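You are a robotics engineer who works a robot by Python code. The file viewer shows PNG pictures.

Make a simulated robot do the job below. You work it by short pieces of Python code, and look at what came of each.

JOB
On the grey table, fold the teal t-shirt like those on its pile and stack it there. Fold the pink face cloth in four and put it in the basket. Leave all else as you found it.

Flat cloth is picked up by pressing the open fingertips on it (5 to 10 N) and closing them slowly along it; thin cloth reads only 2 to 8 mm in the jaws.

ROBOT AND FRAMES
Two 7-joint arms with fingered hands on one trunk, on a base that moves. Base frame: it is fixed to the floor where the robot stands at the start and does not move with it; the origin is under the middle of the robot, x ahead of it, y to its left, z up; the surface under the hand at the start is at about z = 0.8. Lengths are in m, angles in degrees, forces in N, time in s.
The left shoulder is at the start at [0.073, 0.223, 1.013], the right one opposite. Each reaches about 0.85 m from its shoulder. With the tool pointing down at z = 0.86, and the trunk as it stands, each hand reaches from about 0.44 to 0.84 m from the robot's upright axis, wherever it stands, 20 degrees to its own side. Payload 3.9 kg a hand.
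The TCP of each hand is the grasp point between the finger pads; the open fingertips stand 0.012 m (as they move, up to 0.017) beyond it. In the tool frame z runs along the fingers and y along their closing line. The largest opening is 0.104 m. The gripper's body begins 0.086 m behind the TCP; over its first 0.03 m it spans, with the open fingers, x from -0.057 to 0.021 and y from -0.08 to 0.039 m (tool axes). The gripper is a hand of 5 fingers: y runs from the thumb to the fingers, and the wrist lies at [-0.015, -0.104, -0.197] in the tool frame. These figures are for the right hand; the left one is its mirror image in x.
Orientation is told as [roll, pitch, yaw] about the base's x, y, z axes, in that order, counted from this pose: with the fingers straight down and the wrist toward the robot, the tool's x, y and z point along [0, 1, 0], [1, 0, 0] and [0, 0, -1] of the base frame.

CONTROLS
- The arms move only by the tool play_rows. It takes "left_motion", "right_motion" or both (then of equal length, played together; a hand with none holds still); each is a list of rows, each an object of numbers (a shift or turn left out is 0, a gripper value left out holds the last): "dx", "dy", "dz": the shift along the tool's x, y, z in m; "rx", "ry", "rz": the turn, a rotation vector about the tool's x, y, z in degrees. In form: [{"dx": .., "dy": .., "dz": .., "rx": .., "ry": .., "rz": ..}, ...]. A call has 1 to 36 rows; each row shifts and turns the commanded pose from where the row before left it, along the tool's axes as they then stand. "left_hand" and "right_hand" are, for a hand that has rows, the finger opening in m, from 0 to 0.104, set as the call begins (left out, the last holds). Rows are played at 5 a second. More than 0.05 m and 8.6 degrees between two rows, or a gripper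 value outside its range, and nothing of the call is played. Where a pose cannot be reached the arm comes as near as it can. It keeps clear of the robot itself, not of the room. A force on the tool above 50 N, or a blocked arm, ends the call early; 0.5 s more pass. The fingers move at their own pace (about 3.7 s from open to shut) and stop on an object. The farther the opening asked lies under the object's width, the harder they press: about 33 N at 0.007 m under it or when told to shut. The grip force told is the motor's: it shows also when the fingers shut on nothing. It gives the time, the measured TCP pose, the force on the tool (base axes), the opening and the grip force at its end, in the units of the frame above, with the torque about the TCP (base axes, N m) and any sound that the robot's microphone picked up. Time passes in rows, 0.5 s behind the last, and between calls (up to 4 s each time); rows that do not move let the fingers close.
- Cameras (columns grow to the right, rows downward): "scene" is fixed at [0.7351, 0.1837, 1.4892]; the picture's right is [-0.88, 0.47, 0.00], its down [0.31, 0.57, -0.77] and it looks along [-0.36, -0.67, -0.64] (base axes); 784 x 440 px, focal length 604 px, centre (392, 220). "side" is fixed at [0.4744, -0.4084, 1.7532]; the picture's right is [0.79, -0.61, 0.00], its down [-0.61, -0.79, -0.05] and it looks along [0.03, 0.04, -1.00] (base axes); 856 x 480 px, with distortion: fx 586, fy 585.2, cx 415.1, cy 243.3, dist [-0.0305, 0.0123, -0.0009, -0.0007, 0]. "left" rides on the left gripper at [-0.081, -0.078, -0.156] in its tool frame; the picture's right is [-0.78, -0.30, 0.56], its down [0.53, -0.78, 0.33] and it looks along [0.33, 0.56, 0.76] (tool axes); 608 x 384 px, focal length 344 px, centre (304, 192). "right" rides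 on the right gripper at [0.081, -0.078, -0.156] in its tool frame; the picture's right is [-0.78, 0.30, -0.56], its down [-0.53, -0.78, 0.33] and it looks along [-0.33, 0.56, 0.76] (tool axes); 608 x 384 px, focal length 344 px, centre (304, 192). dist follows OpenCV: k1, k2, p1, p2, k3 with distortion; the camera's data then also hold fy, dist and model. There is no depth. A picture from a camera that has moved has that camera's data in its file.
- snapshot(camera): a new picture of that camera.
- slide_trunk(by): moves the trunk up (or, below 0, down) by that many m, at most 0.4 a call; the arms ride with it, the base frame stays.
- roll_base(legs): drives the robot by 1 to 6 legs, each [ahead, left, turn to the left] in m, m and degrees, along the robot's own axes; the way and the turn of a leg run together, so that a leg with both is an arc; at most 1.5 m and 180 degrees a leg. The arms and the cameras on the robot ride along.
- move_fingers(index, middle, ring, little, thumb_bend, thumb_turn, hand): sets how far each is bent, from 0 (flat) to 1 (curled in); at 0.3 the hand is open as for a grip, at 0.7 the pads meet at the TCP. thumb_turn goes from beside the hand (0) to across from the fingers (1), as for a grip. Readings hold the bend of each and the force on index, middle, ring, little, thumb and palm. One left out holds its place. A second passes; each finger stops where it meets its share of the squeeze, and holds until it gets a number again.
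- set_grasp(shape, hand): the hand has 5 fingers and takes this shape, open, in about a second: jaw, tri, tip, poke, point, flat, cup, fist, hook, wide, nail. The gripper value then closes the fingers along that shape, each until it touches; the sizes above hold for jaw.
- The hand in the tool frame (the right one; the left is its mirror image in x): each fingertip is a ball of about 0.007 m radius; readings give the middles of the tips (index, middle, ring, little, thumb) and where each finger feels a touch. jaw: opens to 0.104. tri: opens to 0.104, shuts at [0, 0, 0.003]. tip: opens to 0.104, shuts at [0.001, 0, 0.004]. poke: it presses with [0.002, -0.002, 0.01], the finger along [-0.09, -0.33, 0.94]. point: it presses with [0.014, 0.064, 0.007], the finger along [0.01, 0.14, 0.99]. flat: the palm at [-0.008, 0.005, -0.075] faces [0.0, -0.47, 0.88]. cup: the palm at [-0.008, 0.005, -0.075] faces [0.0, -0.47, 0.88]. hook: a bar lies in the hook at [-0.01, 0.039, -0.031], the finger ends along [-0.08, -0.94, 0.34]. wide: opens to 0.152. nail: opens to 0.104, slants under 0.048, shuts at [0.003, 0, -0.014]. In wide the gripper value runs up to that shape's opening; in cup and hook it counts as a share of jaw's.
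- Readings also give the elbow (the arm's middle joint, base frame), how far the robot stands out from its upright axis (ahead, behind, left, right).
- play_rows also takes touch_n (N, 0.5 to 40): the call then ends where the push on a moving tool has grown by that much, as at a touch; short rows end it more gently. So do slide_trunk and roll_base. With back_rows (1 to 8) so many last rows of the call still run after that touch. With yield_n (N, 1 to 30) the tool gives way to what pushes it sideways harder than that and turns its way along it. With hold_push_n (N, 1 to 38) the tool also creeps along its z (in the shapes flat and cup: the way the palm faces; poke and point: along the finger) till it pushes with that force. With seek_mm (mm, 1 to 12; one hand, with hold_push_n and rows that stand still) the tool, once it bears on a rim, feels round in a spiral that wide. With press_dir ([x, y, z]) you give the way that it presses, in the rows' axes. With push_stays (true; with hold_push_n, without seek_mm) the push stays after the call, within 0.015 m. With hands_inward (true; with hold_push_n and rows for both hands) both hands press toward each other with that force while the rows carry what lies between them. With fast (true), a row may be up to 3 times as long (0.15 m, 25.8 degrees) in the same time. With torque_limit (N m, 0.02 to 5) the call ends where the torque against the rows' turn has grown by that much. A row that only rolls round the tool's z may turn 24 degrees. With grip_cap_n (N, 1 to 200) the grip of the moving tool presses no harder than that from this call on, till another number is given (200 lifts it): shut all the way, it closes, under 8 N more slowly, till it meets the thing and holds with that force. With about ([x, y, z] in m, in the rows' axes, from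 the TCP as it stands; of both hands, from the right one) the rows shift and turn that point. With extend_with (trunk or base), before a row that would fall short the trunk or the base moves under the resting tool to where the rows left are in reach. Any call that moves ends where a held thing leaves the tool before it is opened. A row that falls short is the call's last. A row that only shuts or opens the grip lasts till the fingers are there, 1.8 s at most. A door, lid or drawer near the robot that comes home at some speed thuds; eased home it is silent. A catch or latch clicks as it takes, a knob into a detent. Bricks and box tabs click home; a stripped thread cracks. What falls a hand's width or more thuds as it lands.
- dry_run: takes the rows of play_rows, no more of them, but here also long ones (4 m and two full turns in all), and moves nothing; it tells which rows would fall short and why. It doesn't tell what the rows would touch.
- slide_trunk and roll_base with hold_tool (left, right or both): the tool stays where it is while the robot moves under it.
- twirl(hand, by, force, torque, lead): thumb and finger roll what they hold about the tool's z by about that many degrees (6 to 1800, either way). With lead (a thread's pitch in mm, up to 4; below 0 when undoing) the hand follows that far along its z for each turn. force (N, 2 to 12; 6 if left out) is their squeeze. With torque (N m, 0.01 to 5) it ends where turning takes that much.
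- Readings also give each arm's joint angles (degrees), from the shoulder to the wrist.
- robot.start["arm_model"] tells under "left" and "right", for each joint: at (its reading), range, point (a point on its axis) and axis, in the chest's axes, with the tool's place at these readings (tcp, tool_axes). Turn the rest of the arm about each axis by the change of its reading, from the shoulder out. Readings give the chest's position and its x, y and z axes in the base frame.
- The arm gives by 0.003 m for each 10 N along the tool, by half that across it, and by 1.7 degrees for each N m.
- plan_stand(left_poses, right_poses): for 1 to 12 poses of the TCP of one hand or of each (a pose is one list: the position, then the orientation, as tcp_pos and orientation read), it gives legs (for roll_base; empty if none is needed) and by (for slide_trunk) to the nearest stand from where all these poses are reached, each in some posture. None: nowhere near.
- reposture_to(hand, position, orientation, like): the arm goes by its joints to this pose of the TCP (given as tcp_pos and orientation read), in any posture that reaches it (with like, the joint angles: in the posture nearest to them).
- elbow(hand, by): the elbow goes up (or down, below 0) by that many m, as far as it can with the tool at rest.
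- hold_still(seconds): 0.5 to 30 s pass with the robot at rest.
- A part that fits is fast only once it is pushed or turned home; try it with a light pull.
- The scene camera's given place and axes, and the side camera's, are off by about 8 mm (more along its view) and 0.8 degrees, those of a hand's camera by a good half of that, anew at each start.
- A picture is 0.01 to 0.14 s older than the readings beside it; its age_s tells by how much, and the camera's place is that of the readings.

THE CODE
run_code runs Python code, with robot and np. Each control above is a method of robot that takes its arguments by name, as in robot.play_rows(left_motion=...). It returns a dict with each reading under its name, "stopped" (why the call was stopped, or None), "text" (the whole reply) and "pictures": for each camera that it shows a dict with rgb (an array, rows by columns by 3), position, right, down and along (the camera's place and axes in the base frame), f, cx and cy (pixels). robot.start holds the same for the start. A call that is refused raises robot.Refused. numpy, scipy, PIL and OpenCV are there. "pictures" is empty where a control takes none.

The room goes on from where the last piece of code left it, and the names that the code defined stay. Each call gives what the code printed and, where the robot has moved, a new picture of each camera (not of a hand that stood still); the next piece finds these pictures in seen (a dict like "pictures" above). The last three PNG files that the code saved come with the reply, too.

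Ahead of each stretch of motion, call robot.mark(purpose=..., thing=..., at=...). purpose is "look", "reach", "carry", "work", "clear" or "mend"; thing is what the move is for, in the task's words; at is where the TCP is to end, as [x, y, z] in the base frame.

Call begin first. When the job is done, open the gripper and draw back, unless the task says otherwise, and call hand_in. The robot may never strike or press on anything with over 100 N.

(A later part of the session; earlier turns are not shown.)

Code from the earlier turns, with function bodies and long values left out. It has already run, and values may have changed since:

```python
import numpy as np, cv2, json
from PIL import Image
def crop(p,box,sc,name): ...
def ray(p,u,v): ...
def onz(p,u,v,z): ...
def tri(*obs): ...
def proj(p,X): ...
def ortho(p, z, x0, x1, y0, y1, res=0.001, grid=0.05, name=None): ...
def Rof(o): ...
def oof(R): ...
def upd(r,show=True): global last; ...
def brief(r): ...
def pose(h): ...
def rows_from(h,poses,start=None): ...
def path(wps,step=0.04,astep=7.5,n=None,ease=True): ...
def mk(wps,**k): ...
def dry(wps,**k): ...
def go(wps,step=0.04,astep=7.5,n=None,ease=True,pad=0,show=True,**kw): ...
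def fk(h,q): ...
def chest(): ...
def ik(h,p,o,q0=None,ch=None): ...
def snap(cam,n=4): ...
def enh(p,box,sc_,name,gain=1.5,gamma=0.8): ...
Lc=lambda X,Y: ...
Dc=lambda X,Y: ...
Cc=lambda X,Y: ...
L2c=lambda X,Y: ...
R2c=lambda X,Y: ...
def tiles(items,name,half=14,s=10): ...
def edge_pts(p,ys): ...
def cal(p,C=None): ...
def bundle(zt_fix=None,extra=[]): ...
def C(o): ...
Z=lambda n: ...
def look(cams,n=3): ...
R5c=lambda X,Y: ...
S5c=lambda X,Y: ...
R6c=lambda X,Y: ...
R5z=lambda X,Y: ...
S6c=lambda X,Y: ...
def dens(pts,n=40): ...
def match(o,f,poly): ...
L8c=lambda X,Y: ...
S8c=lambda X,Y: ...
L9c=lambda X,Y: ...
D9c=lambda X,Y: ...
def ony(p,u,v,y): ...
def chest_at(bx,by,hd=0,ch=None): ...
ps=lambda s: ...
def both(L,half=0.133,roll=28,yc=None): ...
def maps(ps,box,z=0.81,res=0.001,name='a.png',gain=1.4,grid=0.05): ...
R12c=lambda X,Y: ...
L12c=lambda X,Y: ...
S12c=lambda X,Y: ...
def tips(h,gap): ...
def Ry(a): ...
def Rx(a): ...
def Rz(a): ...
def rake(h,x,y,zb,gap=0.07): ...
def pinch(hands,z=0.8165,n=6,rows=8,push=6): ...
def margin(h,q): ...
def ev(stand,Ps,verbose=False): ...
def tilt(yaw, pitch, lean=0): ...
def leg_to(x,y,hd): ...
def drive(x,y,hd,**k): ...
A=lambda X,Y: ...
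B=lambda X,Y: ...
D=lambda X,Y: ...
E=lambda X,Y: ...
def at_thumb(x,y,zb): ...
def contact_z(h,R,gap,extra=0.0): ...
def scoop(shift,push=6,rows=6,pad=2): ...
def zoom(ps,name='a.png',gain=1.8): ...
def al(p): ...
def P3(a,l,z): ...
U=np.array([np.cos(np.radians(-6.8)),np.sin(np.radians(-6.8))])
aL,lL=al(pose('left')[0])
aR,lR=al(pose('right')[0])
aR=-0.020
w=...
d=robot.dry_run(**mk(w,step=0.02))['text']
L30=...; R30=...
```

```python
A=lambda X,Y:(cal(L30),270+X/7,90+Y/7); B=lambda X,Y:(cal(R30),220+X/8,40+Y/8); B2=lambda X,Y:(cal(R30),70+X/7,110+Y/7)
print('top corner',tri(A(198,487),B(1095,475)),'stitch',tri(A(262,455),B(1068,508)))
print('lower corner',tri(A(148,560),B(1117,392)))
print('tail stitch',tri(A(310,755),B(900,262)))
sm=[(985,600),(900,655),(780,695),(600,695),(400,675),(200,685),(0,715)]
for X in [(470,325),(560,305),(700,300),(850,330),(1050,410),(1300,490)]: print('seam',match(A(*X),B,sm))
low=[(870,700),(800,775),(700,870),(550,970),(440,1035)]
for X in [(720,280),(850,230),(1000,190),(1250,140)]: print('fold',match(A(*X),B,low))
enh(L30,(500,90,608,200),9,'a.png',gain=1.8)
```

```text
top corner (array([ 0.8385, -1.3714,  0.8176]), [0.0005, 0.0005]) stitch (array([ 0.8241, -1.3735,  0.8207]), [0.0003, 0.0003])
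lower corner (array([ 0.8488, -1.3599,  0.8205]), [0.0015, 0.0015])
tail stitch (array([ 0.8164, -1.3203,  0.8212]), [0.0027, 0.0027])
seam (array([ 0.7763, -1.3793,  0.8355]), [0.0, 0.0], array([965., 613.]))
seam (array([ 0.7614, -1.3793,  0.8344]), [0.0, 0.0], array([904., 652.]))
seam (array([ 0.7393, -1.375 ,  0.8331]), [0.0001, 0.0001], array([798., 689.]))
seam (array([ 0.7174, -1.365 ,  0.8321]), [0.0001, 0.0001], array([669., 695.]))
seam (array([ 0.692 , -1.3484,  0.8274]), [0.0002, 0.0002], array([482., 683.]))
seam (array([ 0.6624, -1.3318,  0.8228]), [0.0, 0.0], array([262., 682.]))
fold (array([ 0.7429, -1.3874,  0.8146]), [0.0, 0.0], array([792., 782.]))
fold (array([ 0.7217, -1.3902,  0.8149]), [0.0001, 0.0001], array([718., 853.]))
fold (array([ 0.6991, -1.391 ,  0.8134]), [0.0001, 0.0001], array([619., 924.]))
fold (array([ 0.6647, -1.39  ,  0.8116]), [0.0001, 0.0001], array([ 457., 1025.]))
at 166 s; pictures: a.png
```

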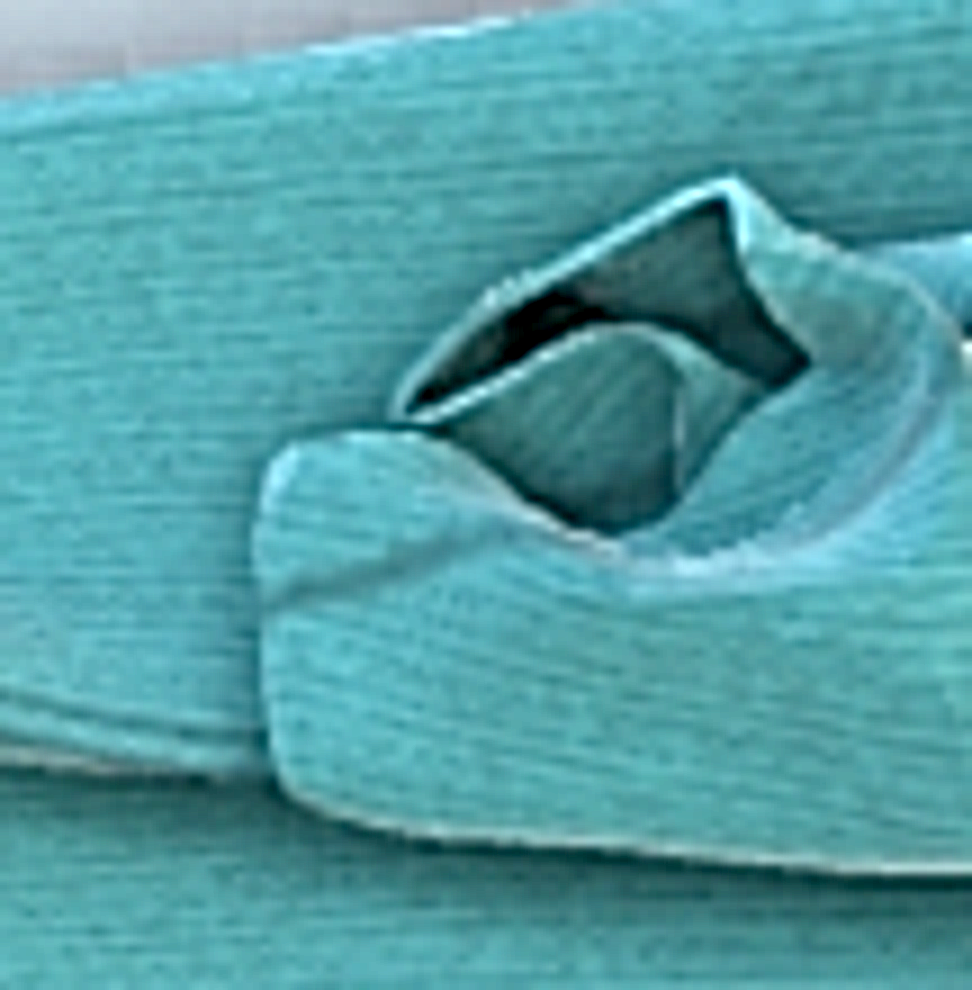

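```python
for o in [(10,30,-65),(15,30,-70),(15,25,-60),(20,30,-75),(0,30,-50)]:
    R_=Rof(o); q,e,el=ik('left',(0.795,-1.366,0.829),o); print(o,q.round(0),round(e,2),el,(tips('left',0.04)@R_.T).round(3).tolist())
for o in [(0,20,-75),(0,20,-90)]:
  for p in [(0.56,-1.335,0.835),(0.53,-1.2,0.835)]:
    q,e,el=ik('left',p,o); print(o,p,q.round(0),round(e,2),el)
```

```text
(10, 30, -65) [ 84.  -6. -64.  17.  57. -77. -31.] 0.0 [ 0.5362 -1.2037  1.0742] [[0.004, -0.021, -0.018], [0.02, -0.015, -0.015], [0.035, -0.013, -0.01], [0.052, -0.015, 0.002], [-0.01, 0.023, 0.011]]
(15, 30, -70) [ 81.   0. -67.  32.  55. -79. -30.] 0.0 [ 0.5471 -1.1721  1.0557] [[0.002, -0.021, -0.018], [0.019, -0.018, -0.014], [0.034, -0.017, -0.008], [0.049, -0.022, 0.005], [-0.008, 0.024, 0.011]]
(15, 25, -60) [ 80.   4. -66.  40.  53. -78. -16.] 0.0 [ 0.5528 -1.1496  1.0456] [[0.007, -0.022, -0.016], [0.022, -0.015, -0.012], [0.037, -0.011, -0.005], [0.052, -0.013, 0.008], [-0.012, 0.023, 0.009]]
(20, 30, -75) [ 80.   4. -69.  43.  53. -78. -31.] 0.0 [ 0.5524 -1.1501  1.0448] [[0.001, -0.021, -0.019], [0.017, -0.02, -0.014], [0.032, -0.021, -0.006], [0.045, -0.028, 0.008], [-0.005, 0.024, 0.011]]
(0, 30, -50) [ 86.  -7. -55.   7.  56. -77. -18.] 1.01 [ 0.5348 -1.2099  1.0869] [[0.009, -0.02, -0.017], [0.022, -0.009, -0.017], [0.036, -0.001, -0.014], [0.053, 0.003, -0.005], [-0.016, 0.019, 0.011]]
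(0, 20, -75) (0.56, -1.335, 0.835) [ 62.  26. -62. 107.  60. -92.  12.] 0.0 [ 0.5349 -1.0135  0.9669]
(0, 20, -75) (0.53, -1.2, 0.835) [ 52.  51. -54. 127.  67. -88.   9.] 0.0 [ 0.4879 -0.8763  0.9833]
(0, 20, -90) (0.56, -1.335, 0.835) [ 63.  26. -63. 105.  66. -91.  -4.] 0.0 [ 0.5382 -1.0153  0.9726]
(0, 20, -90) (0.53, -1.2, 0.835) [ 54.  51. -56. 125.  72. -88.  -7.] 0.0 [ 0.4918 -0.8791  0.9867]
at 166 s; pictures: none, as the robot has not moved
```

```python
o=(15,28,-72)
w={'left':[((0.785,-1.35,0.90),(12,22,-70)),((0.793,-1.372,0.86),o)]}
d=robot.dry_run(**mk({'left':w['left']+[((0.793,-1.367,0.831),o)]}))['text']; print(d[:400])
if d.startswith('every'):
    robot.mark(purpose="mend",thing="teal t-shirt, doubled-back right seam",at=[0.793,-1.367,0.831])
    r=go(w,step=0.025,left_hand=0.04)
    L31,R31=look(['left','right'],3)
    enh(L31,(230,130,500,384),4.5,'a.png',gain=1.8)
    enh(R31,(220,40,380,170),8,'c.png',gain=1.8)
```

```text
every row is in reach
left fingertips at the last pose, as now bent (base frame): [[0.795, -1.391, 0.811], [0.811, -1.388, 0.815], [0.827, -1.387, 0.822], [0.841, -1.392, 0.835], [0.784, -1.339, 0.842]]
t 168.9 stopped: None
  left [0.7924, -1.3721, 0.859] [14.9, 28.3, -72.1] F [-0.1, -0.7, 0.4] gap 0.0403 grip 0.2 ff [0.1, 0.0, 0.0, 0.0, 0.0, 0.0] q [82.3, 3.2, -64.9, 39.7, 55.6, -82.1, -28.8]
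  right [0.5307, -1.4311, 1.0197] [0.2, 10.3, 25.1] F [-0.1, 0.3, 0.3] gap 0.0412 grip 0.1 ff [0.0, 0.0, 0.0, 0.0, 0.0, 0.0] q [82.3, 25.7, -53.8, 112.2, 73.9, -100.8, 33.1]
at 169 s; pictures: scene, left, side, a.png, c.png
```

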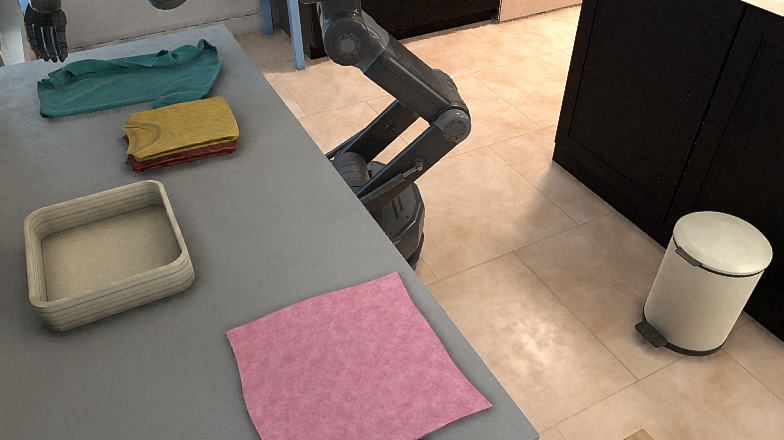

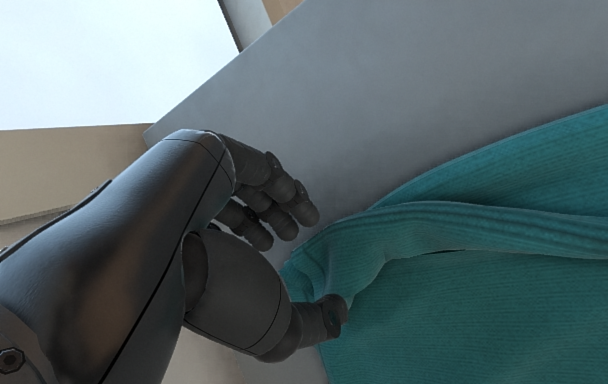

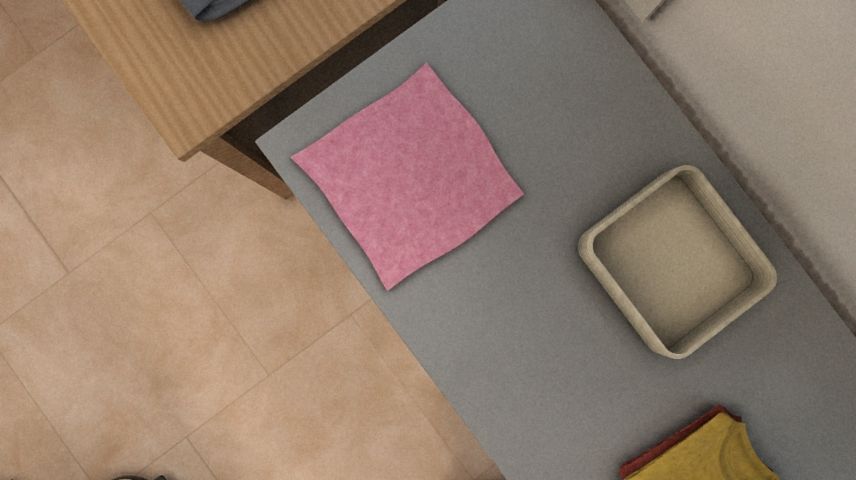

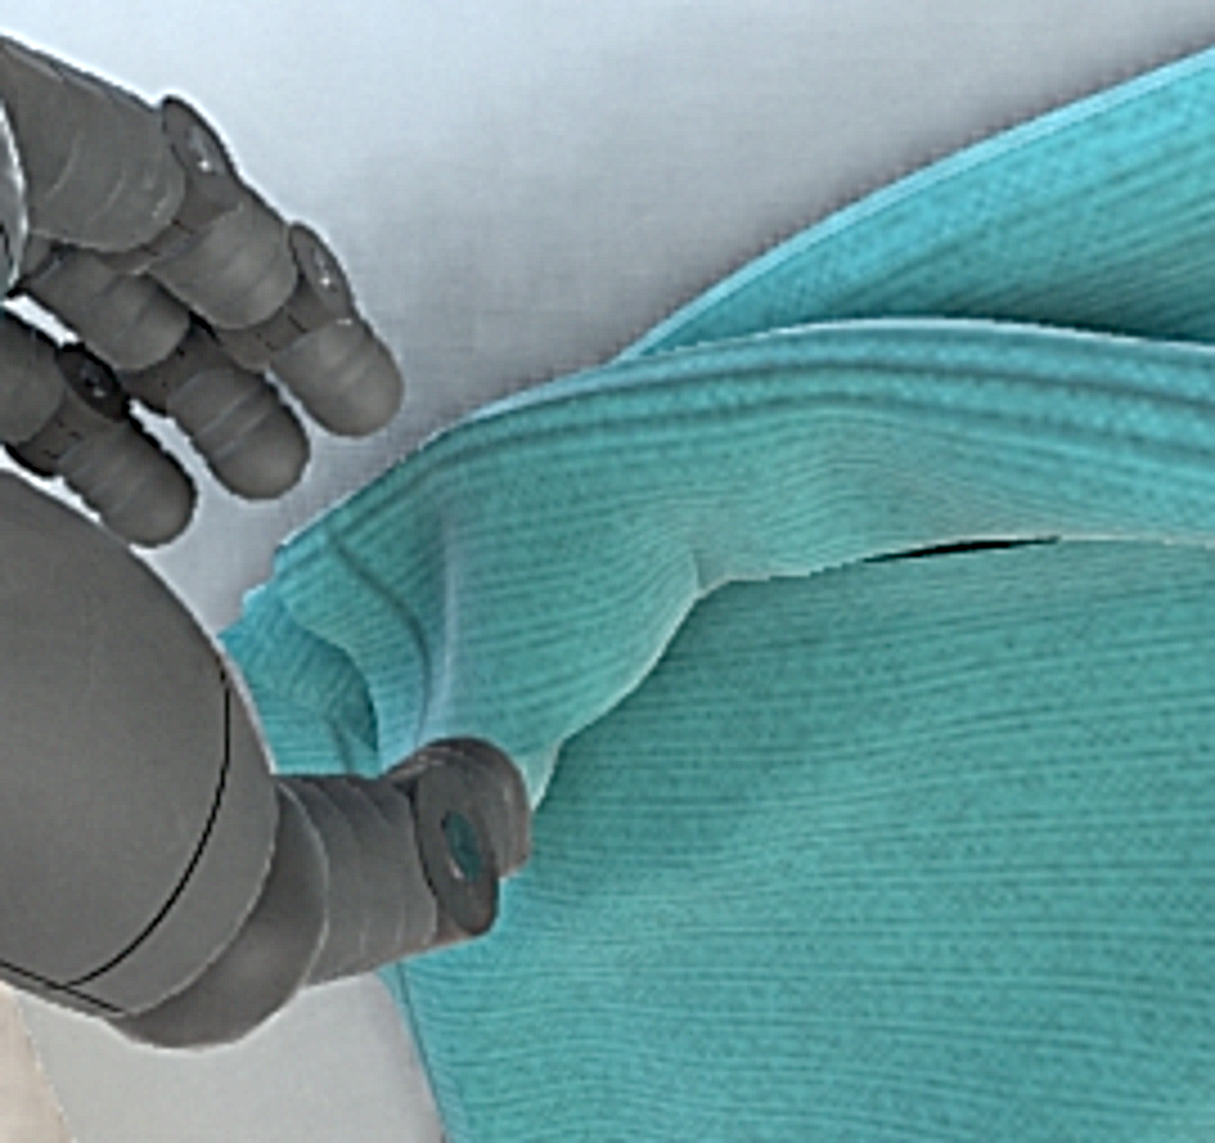

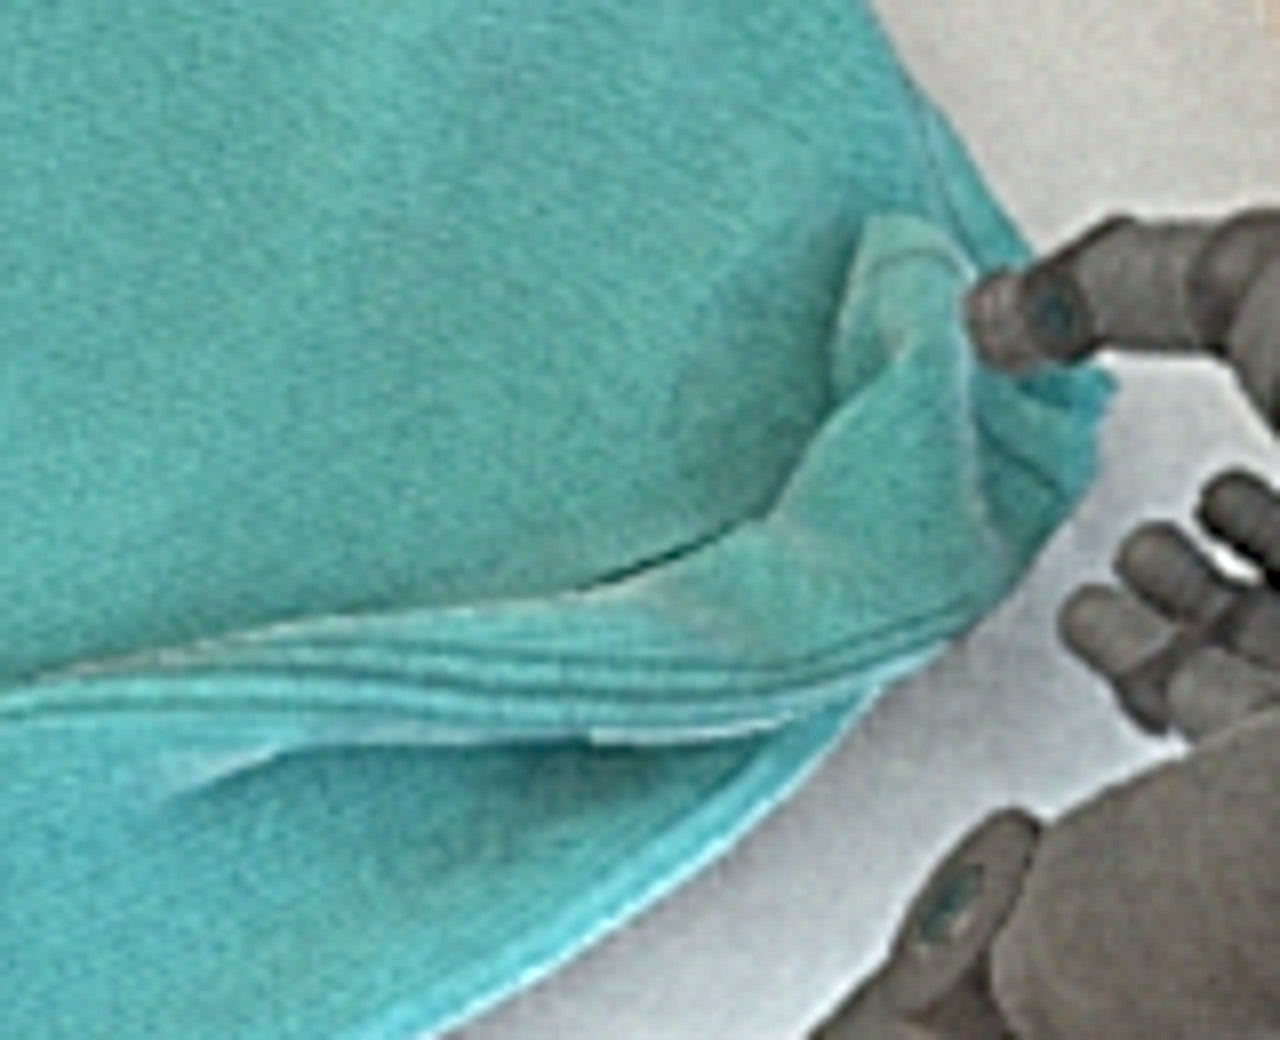

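```python
import inspect
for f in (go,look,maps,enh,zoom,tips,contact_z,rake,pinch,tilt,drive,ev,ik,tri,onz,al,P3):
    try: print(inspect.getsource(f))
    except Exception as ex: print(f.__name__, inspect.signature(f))
print(pose('left'),pose('right'))
P=look(['scene','left','right'],4)
print(type(P))
```

```text
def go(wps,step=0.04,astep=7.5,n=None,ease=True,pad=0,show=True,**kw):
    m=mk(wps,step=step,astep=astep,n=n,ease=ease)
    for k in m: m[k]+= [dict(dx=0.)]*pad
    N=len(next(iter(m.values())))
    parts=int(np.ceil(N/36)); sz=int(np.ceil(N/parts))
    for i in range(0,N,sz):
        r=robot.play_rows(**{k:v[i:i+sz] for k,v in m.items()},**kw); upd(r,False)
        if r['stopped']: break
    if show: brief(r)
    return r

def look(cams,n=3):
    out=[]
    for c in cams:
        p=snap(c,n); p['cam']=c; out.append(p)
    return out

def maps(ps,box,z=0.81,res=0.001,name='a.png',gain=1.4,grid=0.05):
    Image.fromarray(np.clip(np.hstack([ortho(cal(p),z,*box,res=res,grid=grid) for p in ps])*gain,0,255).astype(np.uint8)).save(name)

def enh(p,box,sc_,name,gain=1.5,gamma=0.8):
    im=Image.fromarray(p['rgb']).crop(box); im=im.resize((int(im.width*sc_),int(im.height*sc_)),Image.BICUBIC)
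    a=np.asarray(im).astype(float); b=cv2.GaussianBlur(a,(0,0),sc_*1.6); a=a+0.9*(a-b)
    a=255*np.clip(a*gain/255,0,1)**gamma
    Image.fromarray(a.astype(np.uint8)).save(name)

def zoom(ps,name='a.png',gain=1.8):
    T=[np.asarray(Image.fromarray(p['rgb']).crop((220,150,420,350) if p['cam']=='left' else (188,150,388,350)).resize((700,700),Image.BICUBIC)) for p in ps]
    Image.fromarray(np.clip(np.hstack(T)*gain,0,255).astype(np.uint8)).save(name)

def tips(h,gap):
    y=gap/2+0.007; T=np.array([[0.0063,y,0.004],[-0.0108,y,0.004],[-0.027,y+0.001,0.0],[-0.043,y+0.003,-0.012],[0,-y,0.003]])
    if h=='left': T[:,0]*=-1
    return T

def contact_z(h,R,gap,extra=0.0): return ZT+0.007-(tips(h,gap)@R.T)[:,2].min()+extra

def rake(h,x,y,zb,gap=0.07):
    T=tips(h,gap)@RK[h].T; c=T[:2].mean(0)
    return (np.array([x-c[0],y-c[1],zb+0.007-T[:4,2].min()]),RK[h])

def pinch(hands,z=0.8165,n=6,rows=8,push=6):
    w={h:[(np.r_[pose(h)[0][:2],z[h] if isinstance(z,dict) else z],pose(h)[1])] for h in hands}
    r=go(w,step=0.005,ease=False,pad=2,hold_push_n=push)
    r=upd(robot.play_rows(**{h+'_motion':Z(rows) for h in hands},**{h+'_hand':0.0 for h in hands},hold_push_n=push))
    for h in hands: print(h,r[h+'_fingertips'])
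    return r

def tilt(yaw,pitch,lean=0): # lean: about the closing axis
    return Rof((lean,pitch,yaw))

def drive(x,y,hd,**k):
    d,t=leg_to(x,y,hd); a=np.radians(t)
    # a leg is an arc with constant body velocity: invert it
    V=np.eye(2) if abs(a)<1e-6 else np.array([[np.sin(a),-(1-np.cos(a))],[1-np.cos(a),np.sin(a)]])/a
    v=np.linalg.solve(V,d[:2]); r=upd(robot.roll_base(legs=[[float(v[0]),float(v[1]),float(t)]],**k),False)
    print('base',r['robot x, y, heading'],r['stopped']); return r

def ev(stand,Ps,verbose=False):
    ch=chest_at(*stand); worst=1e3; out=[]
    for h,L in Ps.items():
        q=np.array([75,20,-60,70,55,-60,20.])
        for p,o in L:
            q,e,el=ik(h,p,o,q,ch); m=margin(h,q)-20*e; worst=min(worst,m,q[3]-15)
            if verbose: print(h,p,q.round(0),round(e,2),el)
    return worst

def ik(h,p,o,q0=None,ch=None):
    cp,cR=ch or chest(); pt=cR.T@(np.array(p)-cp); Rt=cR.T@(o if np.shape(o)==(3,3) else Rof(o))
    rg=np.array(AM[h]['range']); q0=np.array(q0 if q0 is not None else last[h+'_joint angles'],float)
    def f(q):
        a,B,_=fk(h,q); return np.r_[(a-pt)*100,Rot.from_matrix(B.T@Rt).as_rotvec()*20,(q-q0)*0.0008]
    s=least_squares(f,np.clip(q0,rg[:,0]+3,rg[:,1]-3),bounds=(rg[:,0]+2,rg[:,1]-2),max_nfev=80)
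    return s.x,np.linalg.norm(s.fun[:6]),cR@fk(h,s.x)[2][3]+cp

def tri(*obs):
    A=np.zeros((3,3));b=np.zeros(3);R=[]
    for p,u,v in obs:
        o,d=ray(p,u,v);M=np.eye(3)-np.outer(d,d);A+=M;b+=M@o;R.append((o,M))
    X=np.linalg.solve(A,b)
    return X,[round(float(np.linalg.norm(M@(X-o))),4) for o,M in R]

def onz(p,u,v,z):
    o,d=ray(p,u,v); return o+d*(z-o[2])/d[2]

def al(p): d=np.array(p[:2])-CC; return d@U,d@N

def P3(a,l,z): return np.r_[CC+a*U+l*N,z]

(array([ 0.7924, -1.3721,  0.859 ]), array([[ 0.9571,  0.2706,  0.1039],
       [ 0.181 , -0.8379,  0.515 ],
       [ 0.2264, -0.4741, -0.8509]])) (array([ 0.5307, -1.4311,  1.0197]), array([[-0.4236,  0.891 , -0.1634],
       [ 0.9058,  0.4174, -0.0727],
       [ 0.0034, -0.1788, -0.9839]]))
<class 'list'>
at 169 s; pictures: none, as the robot has not moved
```

```python
P=look(['scene','left','right'],6)
enh(P[0],(480,150,784,400),4,'a.png',gain=1.3)
Image.fromarray(np.clip(np.hstack([cv2.resize(p['rgb'],None,fx=1.5,fy=1.5,interpolation=cv2.INTER_CUBIC) for p in P[1:]])*1.5,0,255).astype(np.uint8)).save('b.png')
Image.fromarray(cv2.resize(P[0]['rgb'],None,fx=2,fy=2,interpolation=cv2.INTER_CUBIC)).save('c.png')
```

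```text
at 169 s; pictures: a.png, b.png, c.png
```

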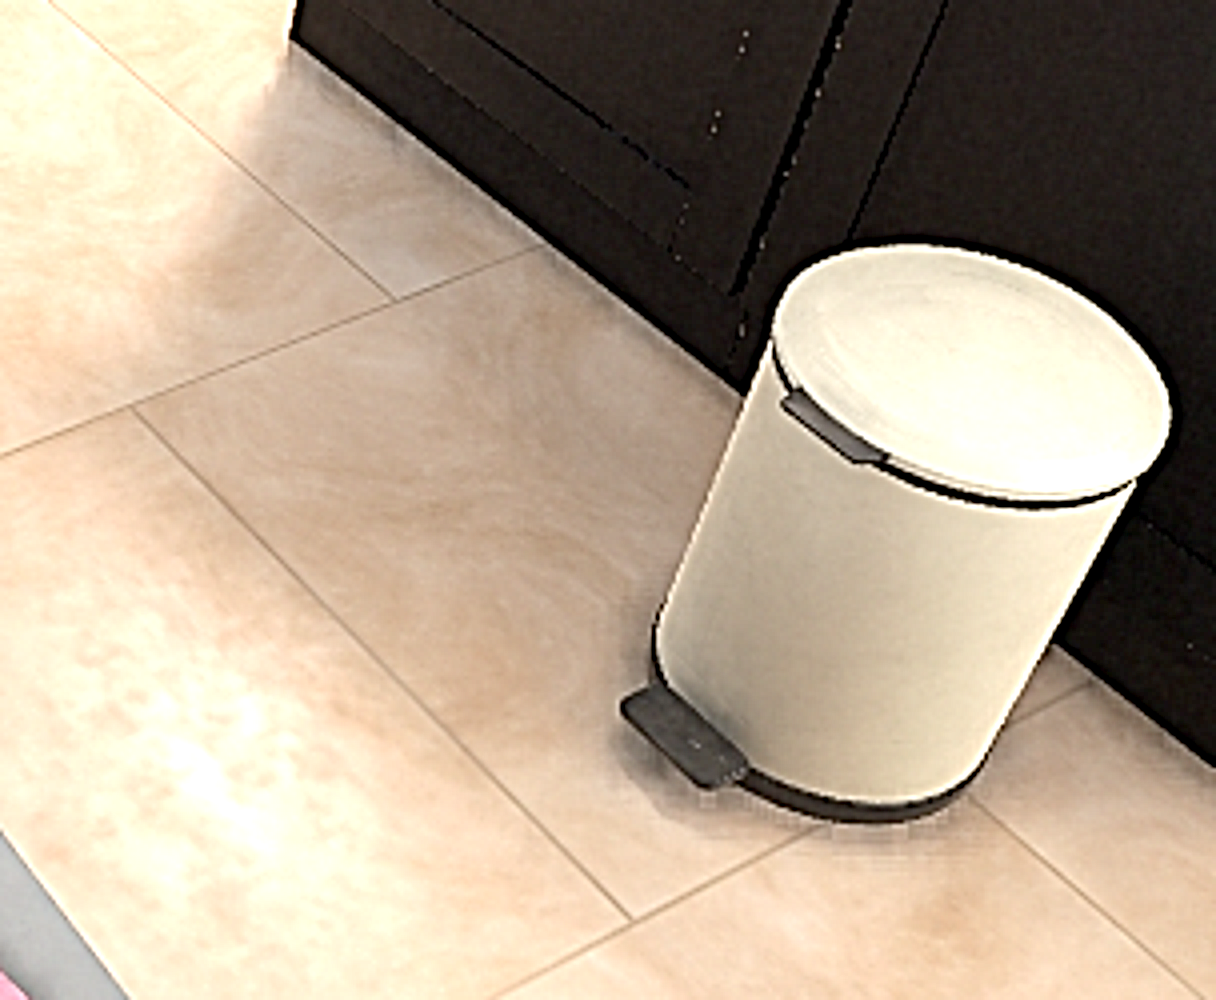

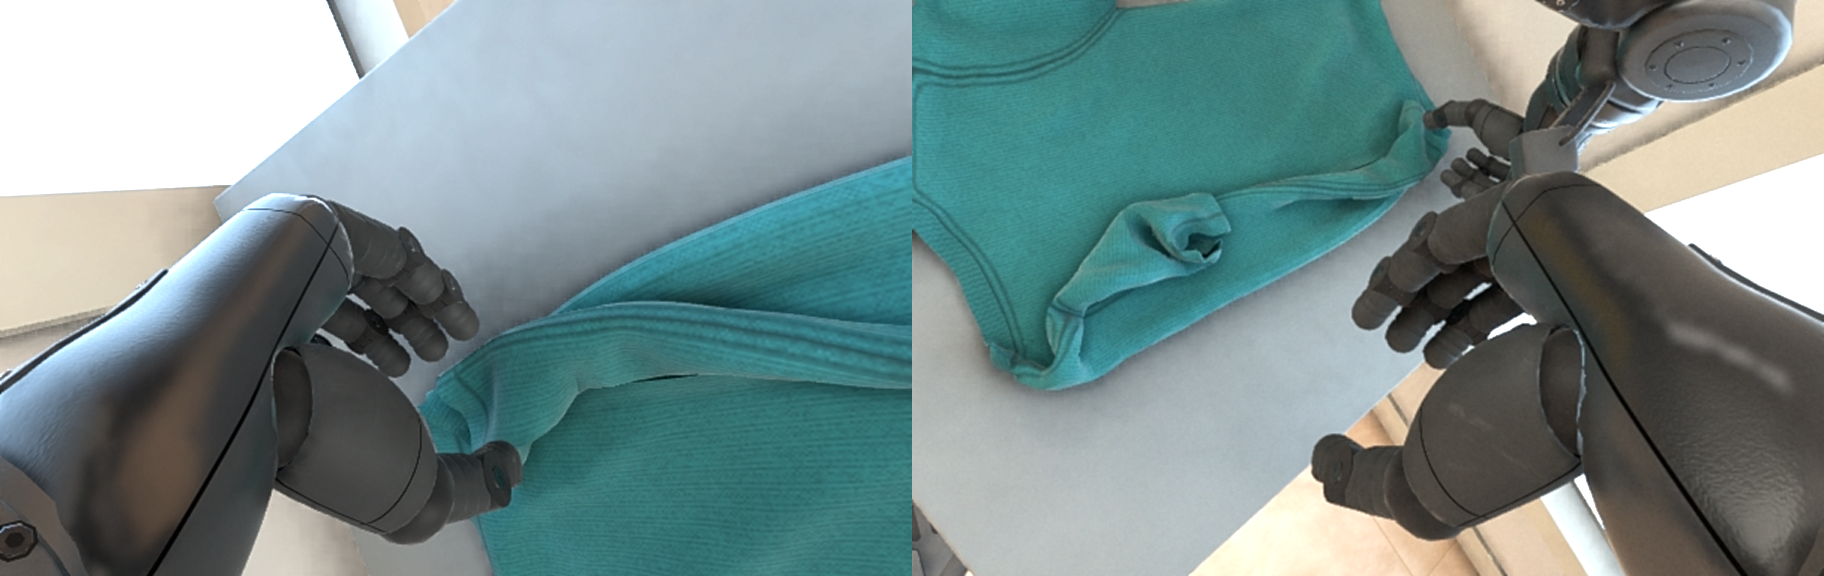

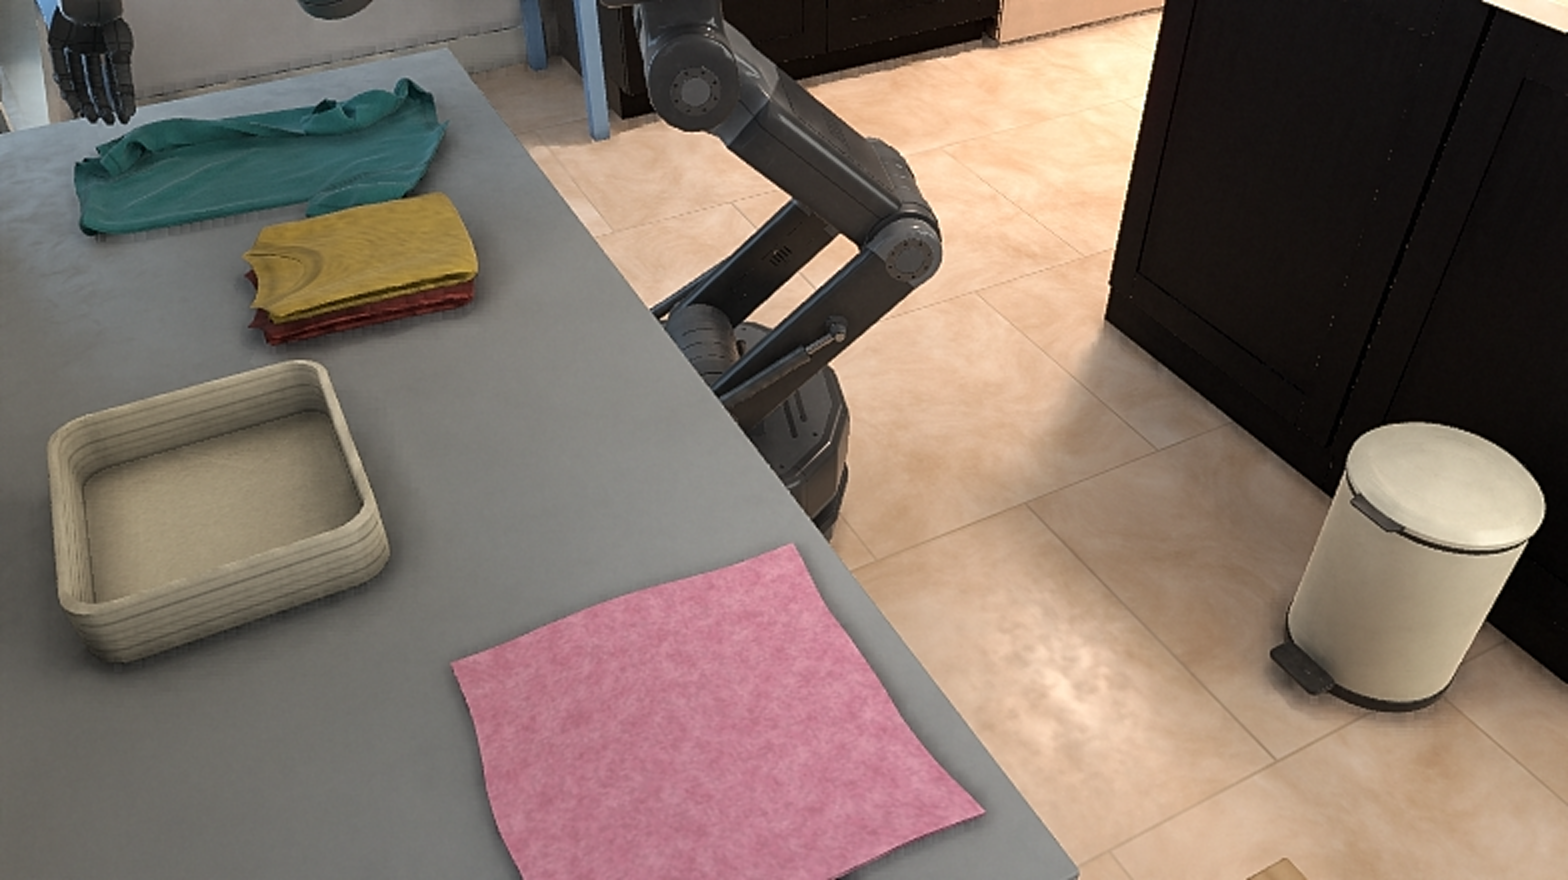

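```python
robot.mark(purpose='mend',thing='teal t-shirt',at=[0.793,-1.367,0.831])
r=go({'left':[((0.793,-1.367,0.831),(15,28,-72))]},step=0.01)
r=upd(robot.play_rows(left_motion=Z(4),left_hand=0.0))
print(r['left_fingertips'])
P=look(['left','right'],4)
Image.fromarray(np.clip(np.hstack([cv2.resize(p['rgb'],None,fx=1.5,fy=1.5,interpolation=cv2.INTER_CUBIC) for p in P])*1.5,0,255).astype(np.uint8)).save('b.png')
```

```text
t 169.9 stopped: None
  left [0.7933, -1.3671, 0.8312] [14.8, 27.7, -72.1] F [-0.3, -0.3, 0.6] gap 0.0403 grip 0.0 ff [0.0, 0.1, 0.0, 0.1, 0.0, 0.0] q [79.6, 4.0, -65.0, 40.2, 54.7, -79.4, -28.9]
  right [0.5308, -1.4309, 1.0197] [0.1, 10.3, 25.1] F [0.1, 0.4, 0.6] gap 0.0412 grip 0.0 ff [0.1, 0.0, 0.1, 0.0, 0.0, 0.0] q [82.3, 25.7, -53.8, 112.2, 73.9, -100.8, 33.1]
t 172.6 stopped: None
  left [0.793, -1.3675, 0.8314] [14.8, 27.7, -72.1] F [-0.2, -0.5, 0.8] gap 0.0 grip 33.0 ff [0.1, 0.1, 0.0, 0.0, 0.0, 0.0] q [79.5, 4.0, -65.0, 40.3, 54.7, -79.3, -28.8]
  right [0.5307, -1.431, 1.0197] [0.1, 10.3, 25.1] F [0.0, 0.4, 0.5] gap 0.0412 grip 0.1 ff [0.0, 0.0, 0.0, 0.1, 0.0, 0.0] q [82.3, 25.7, -53.8, 112.2, 73.9, -100.8, 33.0]
[[-0.0066, 0.005, 0.0043], [0.0088, 0.0061, 0.0047], [0.0282, 0.0002, 0.0005], [0.0435, 0.0019, -0.0123], [-0.0013, -0.0101, 0.0036]]
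at 173 s; pictures: scene, left, side, b.png
```

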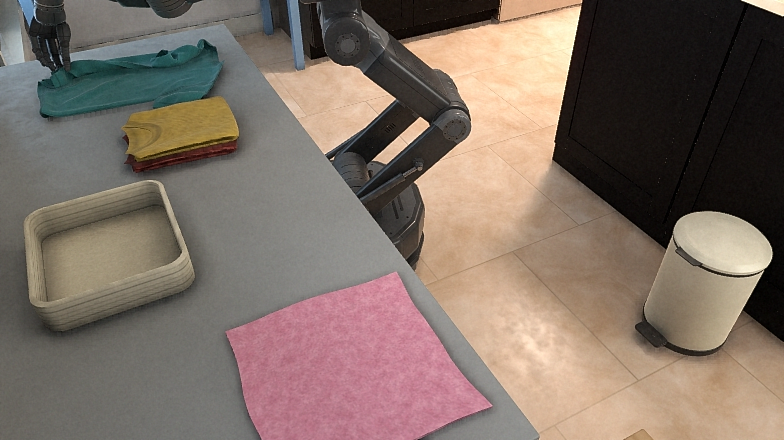

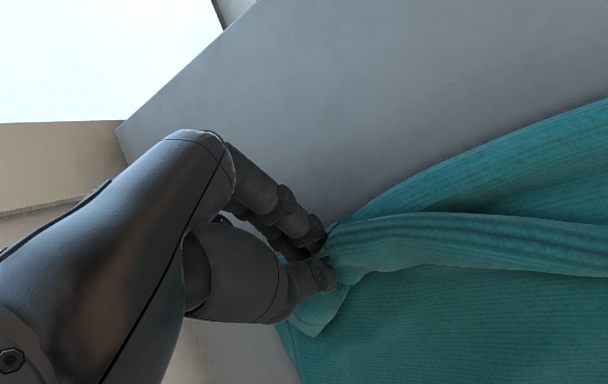

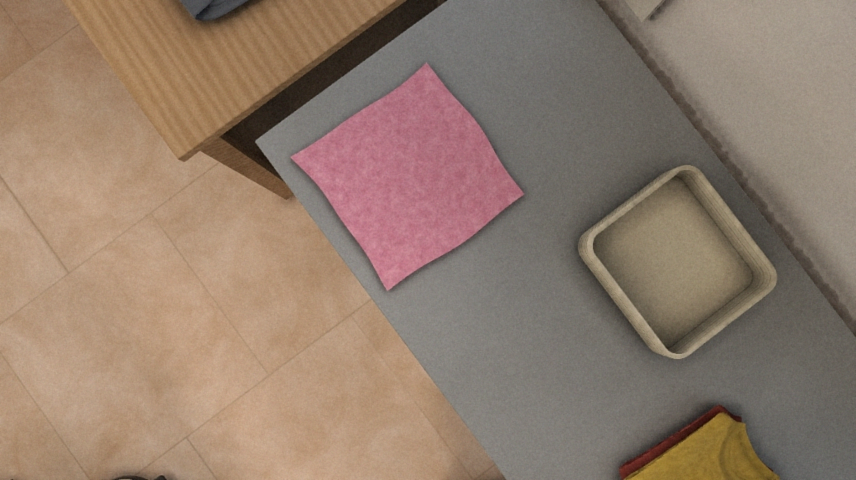

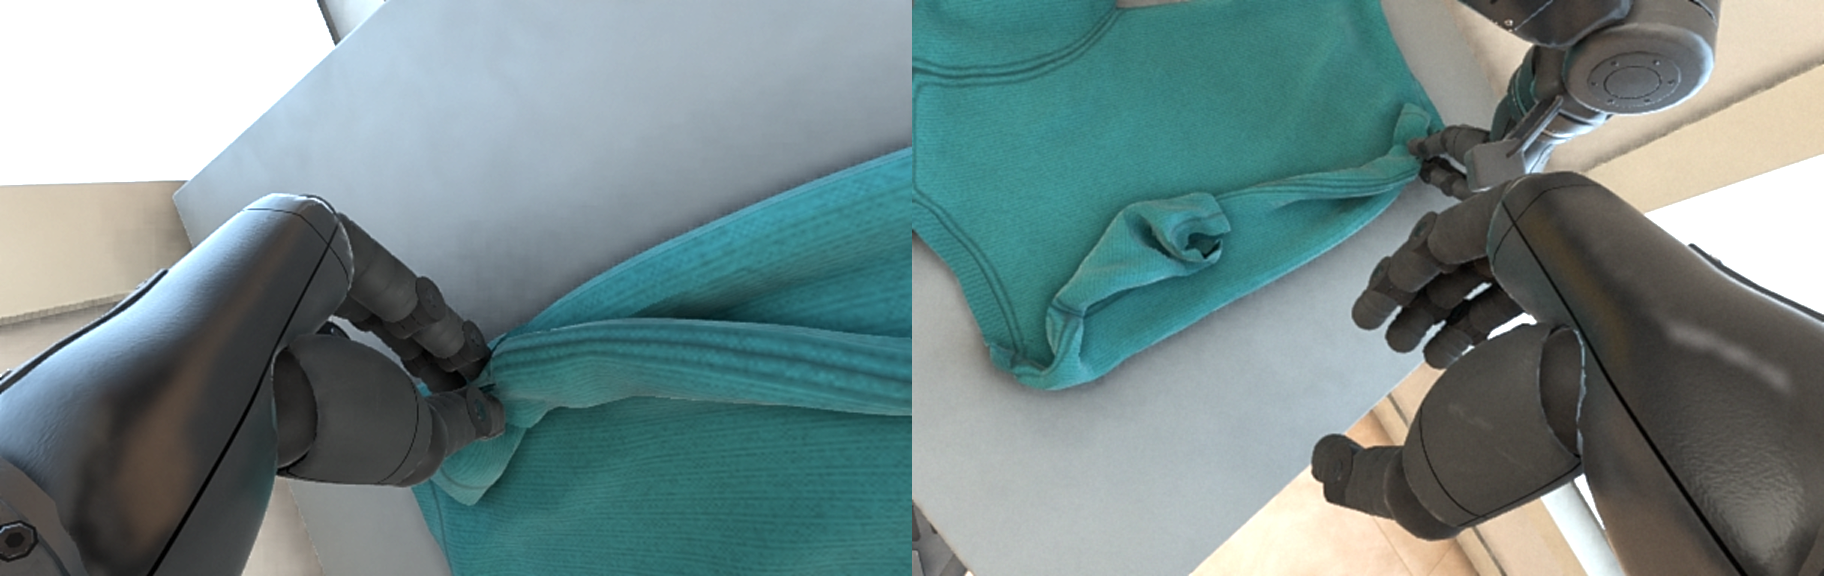

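```python
CC=np.array([0.62,-1.305]); a_=np.radians(-4.2); U=np.array([np.cos(a_),np.sin(a_)]); N=np.array([np.sin(a_),-np.cos(a_)])
print(al(pose('left')[0]))
w={'left':[(P3(0.178,0.060,0.865),(15,22,-72)),(P3(0.180,0.085,0.882),(15,20,-72)),(P3(0.180,0.112,0.868),(15,25,-72)),(P3(0.180,0.125,0.850),(15,28,-72))]}
t=robot.dry_run(**mk(w))['text']; print(t[:200])
if t.startswith('every'):
    robot.mark(purpose='mend',thing='teal t-shirt',at=P3(0.18,0.125,0.85).tolist())
    r=go(w,step=0.015); print(r['left_fingertips'])
    P=look(['left','right','scene'],4)
    Image.fromarray(np.clip(np.hstack([cv2.resize(p['rgb'],None,fx=1.5,fy=1.5,interpolation=cv2.INTER_CUBIC) for p in P[:2]])*1.5,0,255).astype(np.uint8)).save('b.png')
    maps(P[1:],(0.38,0.95,-1.52,-1.05),z=0.81,res=0.0007,name='a.png')
```

```text
(np.float64(0.17711279188030826), np.float64(0.04966194672344835))
left hand would fall short: row 3 (row 3: the arm is stretched; short by 0.016 m and 2.0 degrees; the last pose is in reach with the trunk moved by -0.05 m; with extend_with the robot looks for a plac
at 173 s; pictures: scene, side
```

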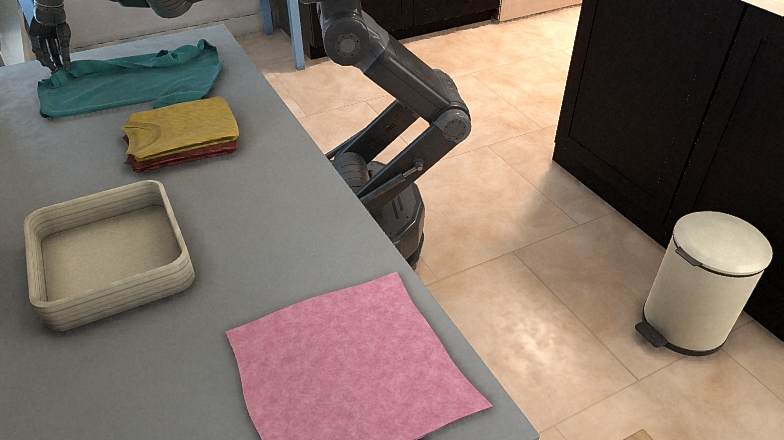

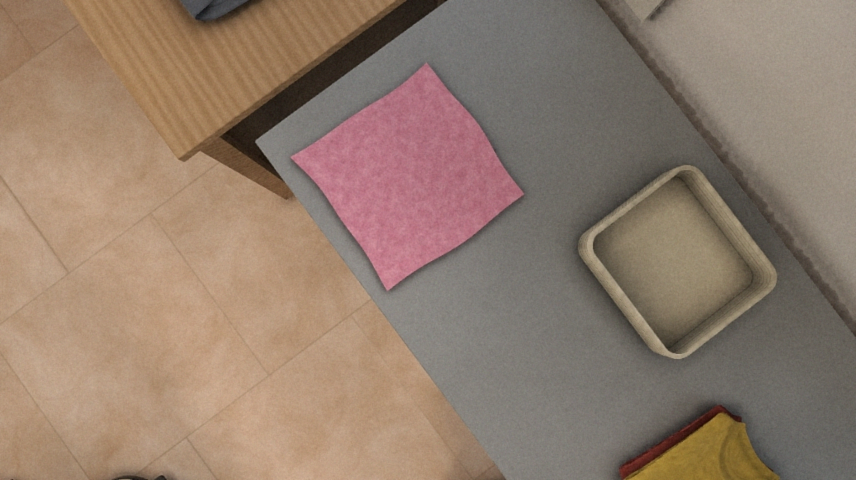

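```python
for lean,pt in [(15,15),(18,12),(20,8),(20,0)]:
    w={'left':[(P3(0.178,0.060,0.865),(15,22,-72)),(P3(0.180,0.085,0.882),(lean,pt,-72)),(P3(0.180,0.112,0.868),(lean,pt,-72)),(P3(0.180,0.125,0.850),(lean,pt,-72))]}
    t=robot.dry_run(**mk(w))['text']; print(lean,pt,t[:120])
    if t.startswith('every'): break
if t.startswith('every'):
    robot.mark(purpose='mend',thing='teal t-shirt',at=P3(0.18,0.125,0.85).tolist())
    r=go(w,step=0.015); print(r['left_fingertips'])
    P=look(['left','right','scene'],4)
    Image.fromarray(np.clip(np.hstack([cv2.resize(p['rgb'],None,fx=1.5,fy=1.5,interpolation=cv2.INTER_CUBIC) for p in P[:2]])*1.5,0,255).astype(np.uint8)).save('b.png')
    maps(P[1:],(0.38,0.95,-1.52,-1.05),z=0.81,res=0.0007,name='a.png')
```

```text
15 15 every row is in reach
left fingertips at the last pose, as now bent (base frame): [[0.786, -1.447, 0.842], [0.802, -1.44
t 174.7 stopped: None
  left [0.7902, -1.4427, 0.8492] [15.1, 15.1, -72.1] F [0.1, -0.6, 0.3] gap 0.0 grip 32.6 ff [0.0, 0.1, 0.0, 0.1, 0.0, 0.1] q [80.0, 0.5, -63.1, 40.6, 55.3, -69.9, -24.4]
  right [0.5307, -1.4312, 1.0197] [0.1, 10.3, 25.1] F [0.2, 0.0, 0.5] gap 0.0412 grip 0.1 ff [0.1, 0.0, 0.0, 0.0, 0.0, 0.0] q [82.5, 25.6, -53.7, 112.2, 74.0, -100.9, 33.1]
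[[-0.0069, 0.0063, 0.0049], [0.0088, 0.0061, 0.0047], [0.0282, 0.0002, 0.0005], [0.0435, 0.0019, -0.0123], [-0.0013, -0.0101, 0.0036]]
at 175 s; pictures: scene, left, side, b.png, a.png
```

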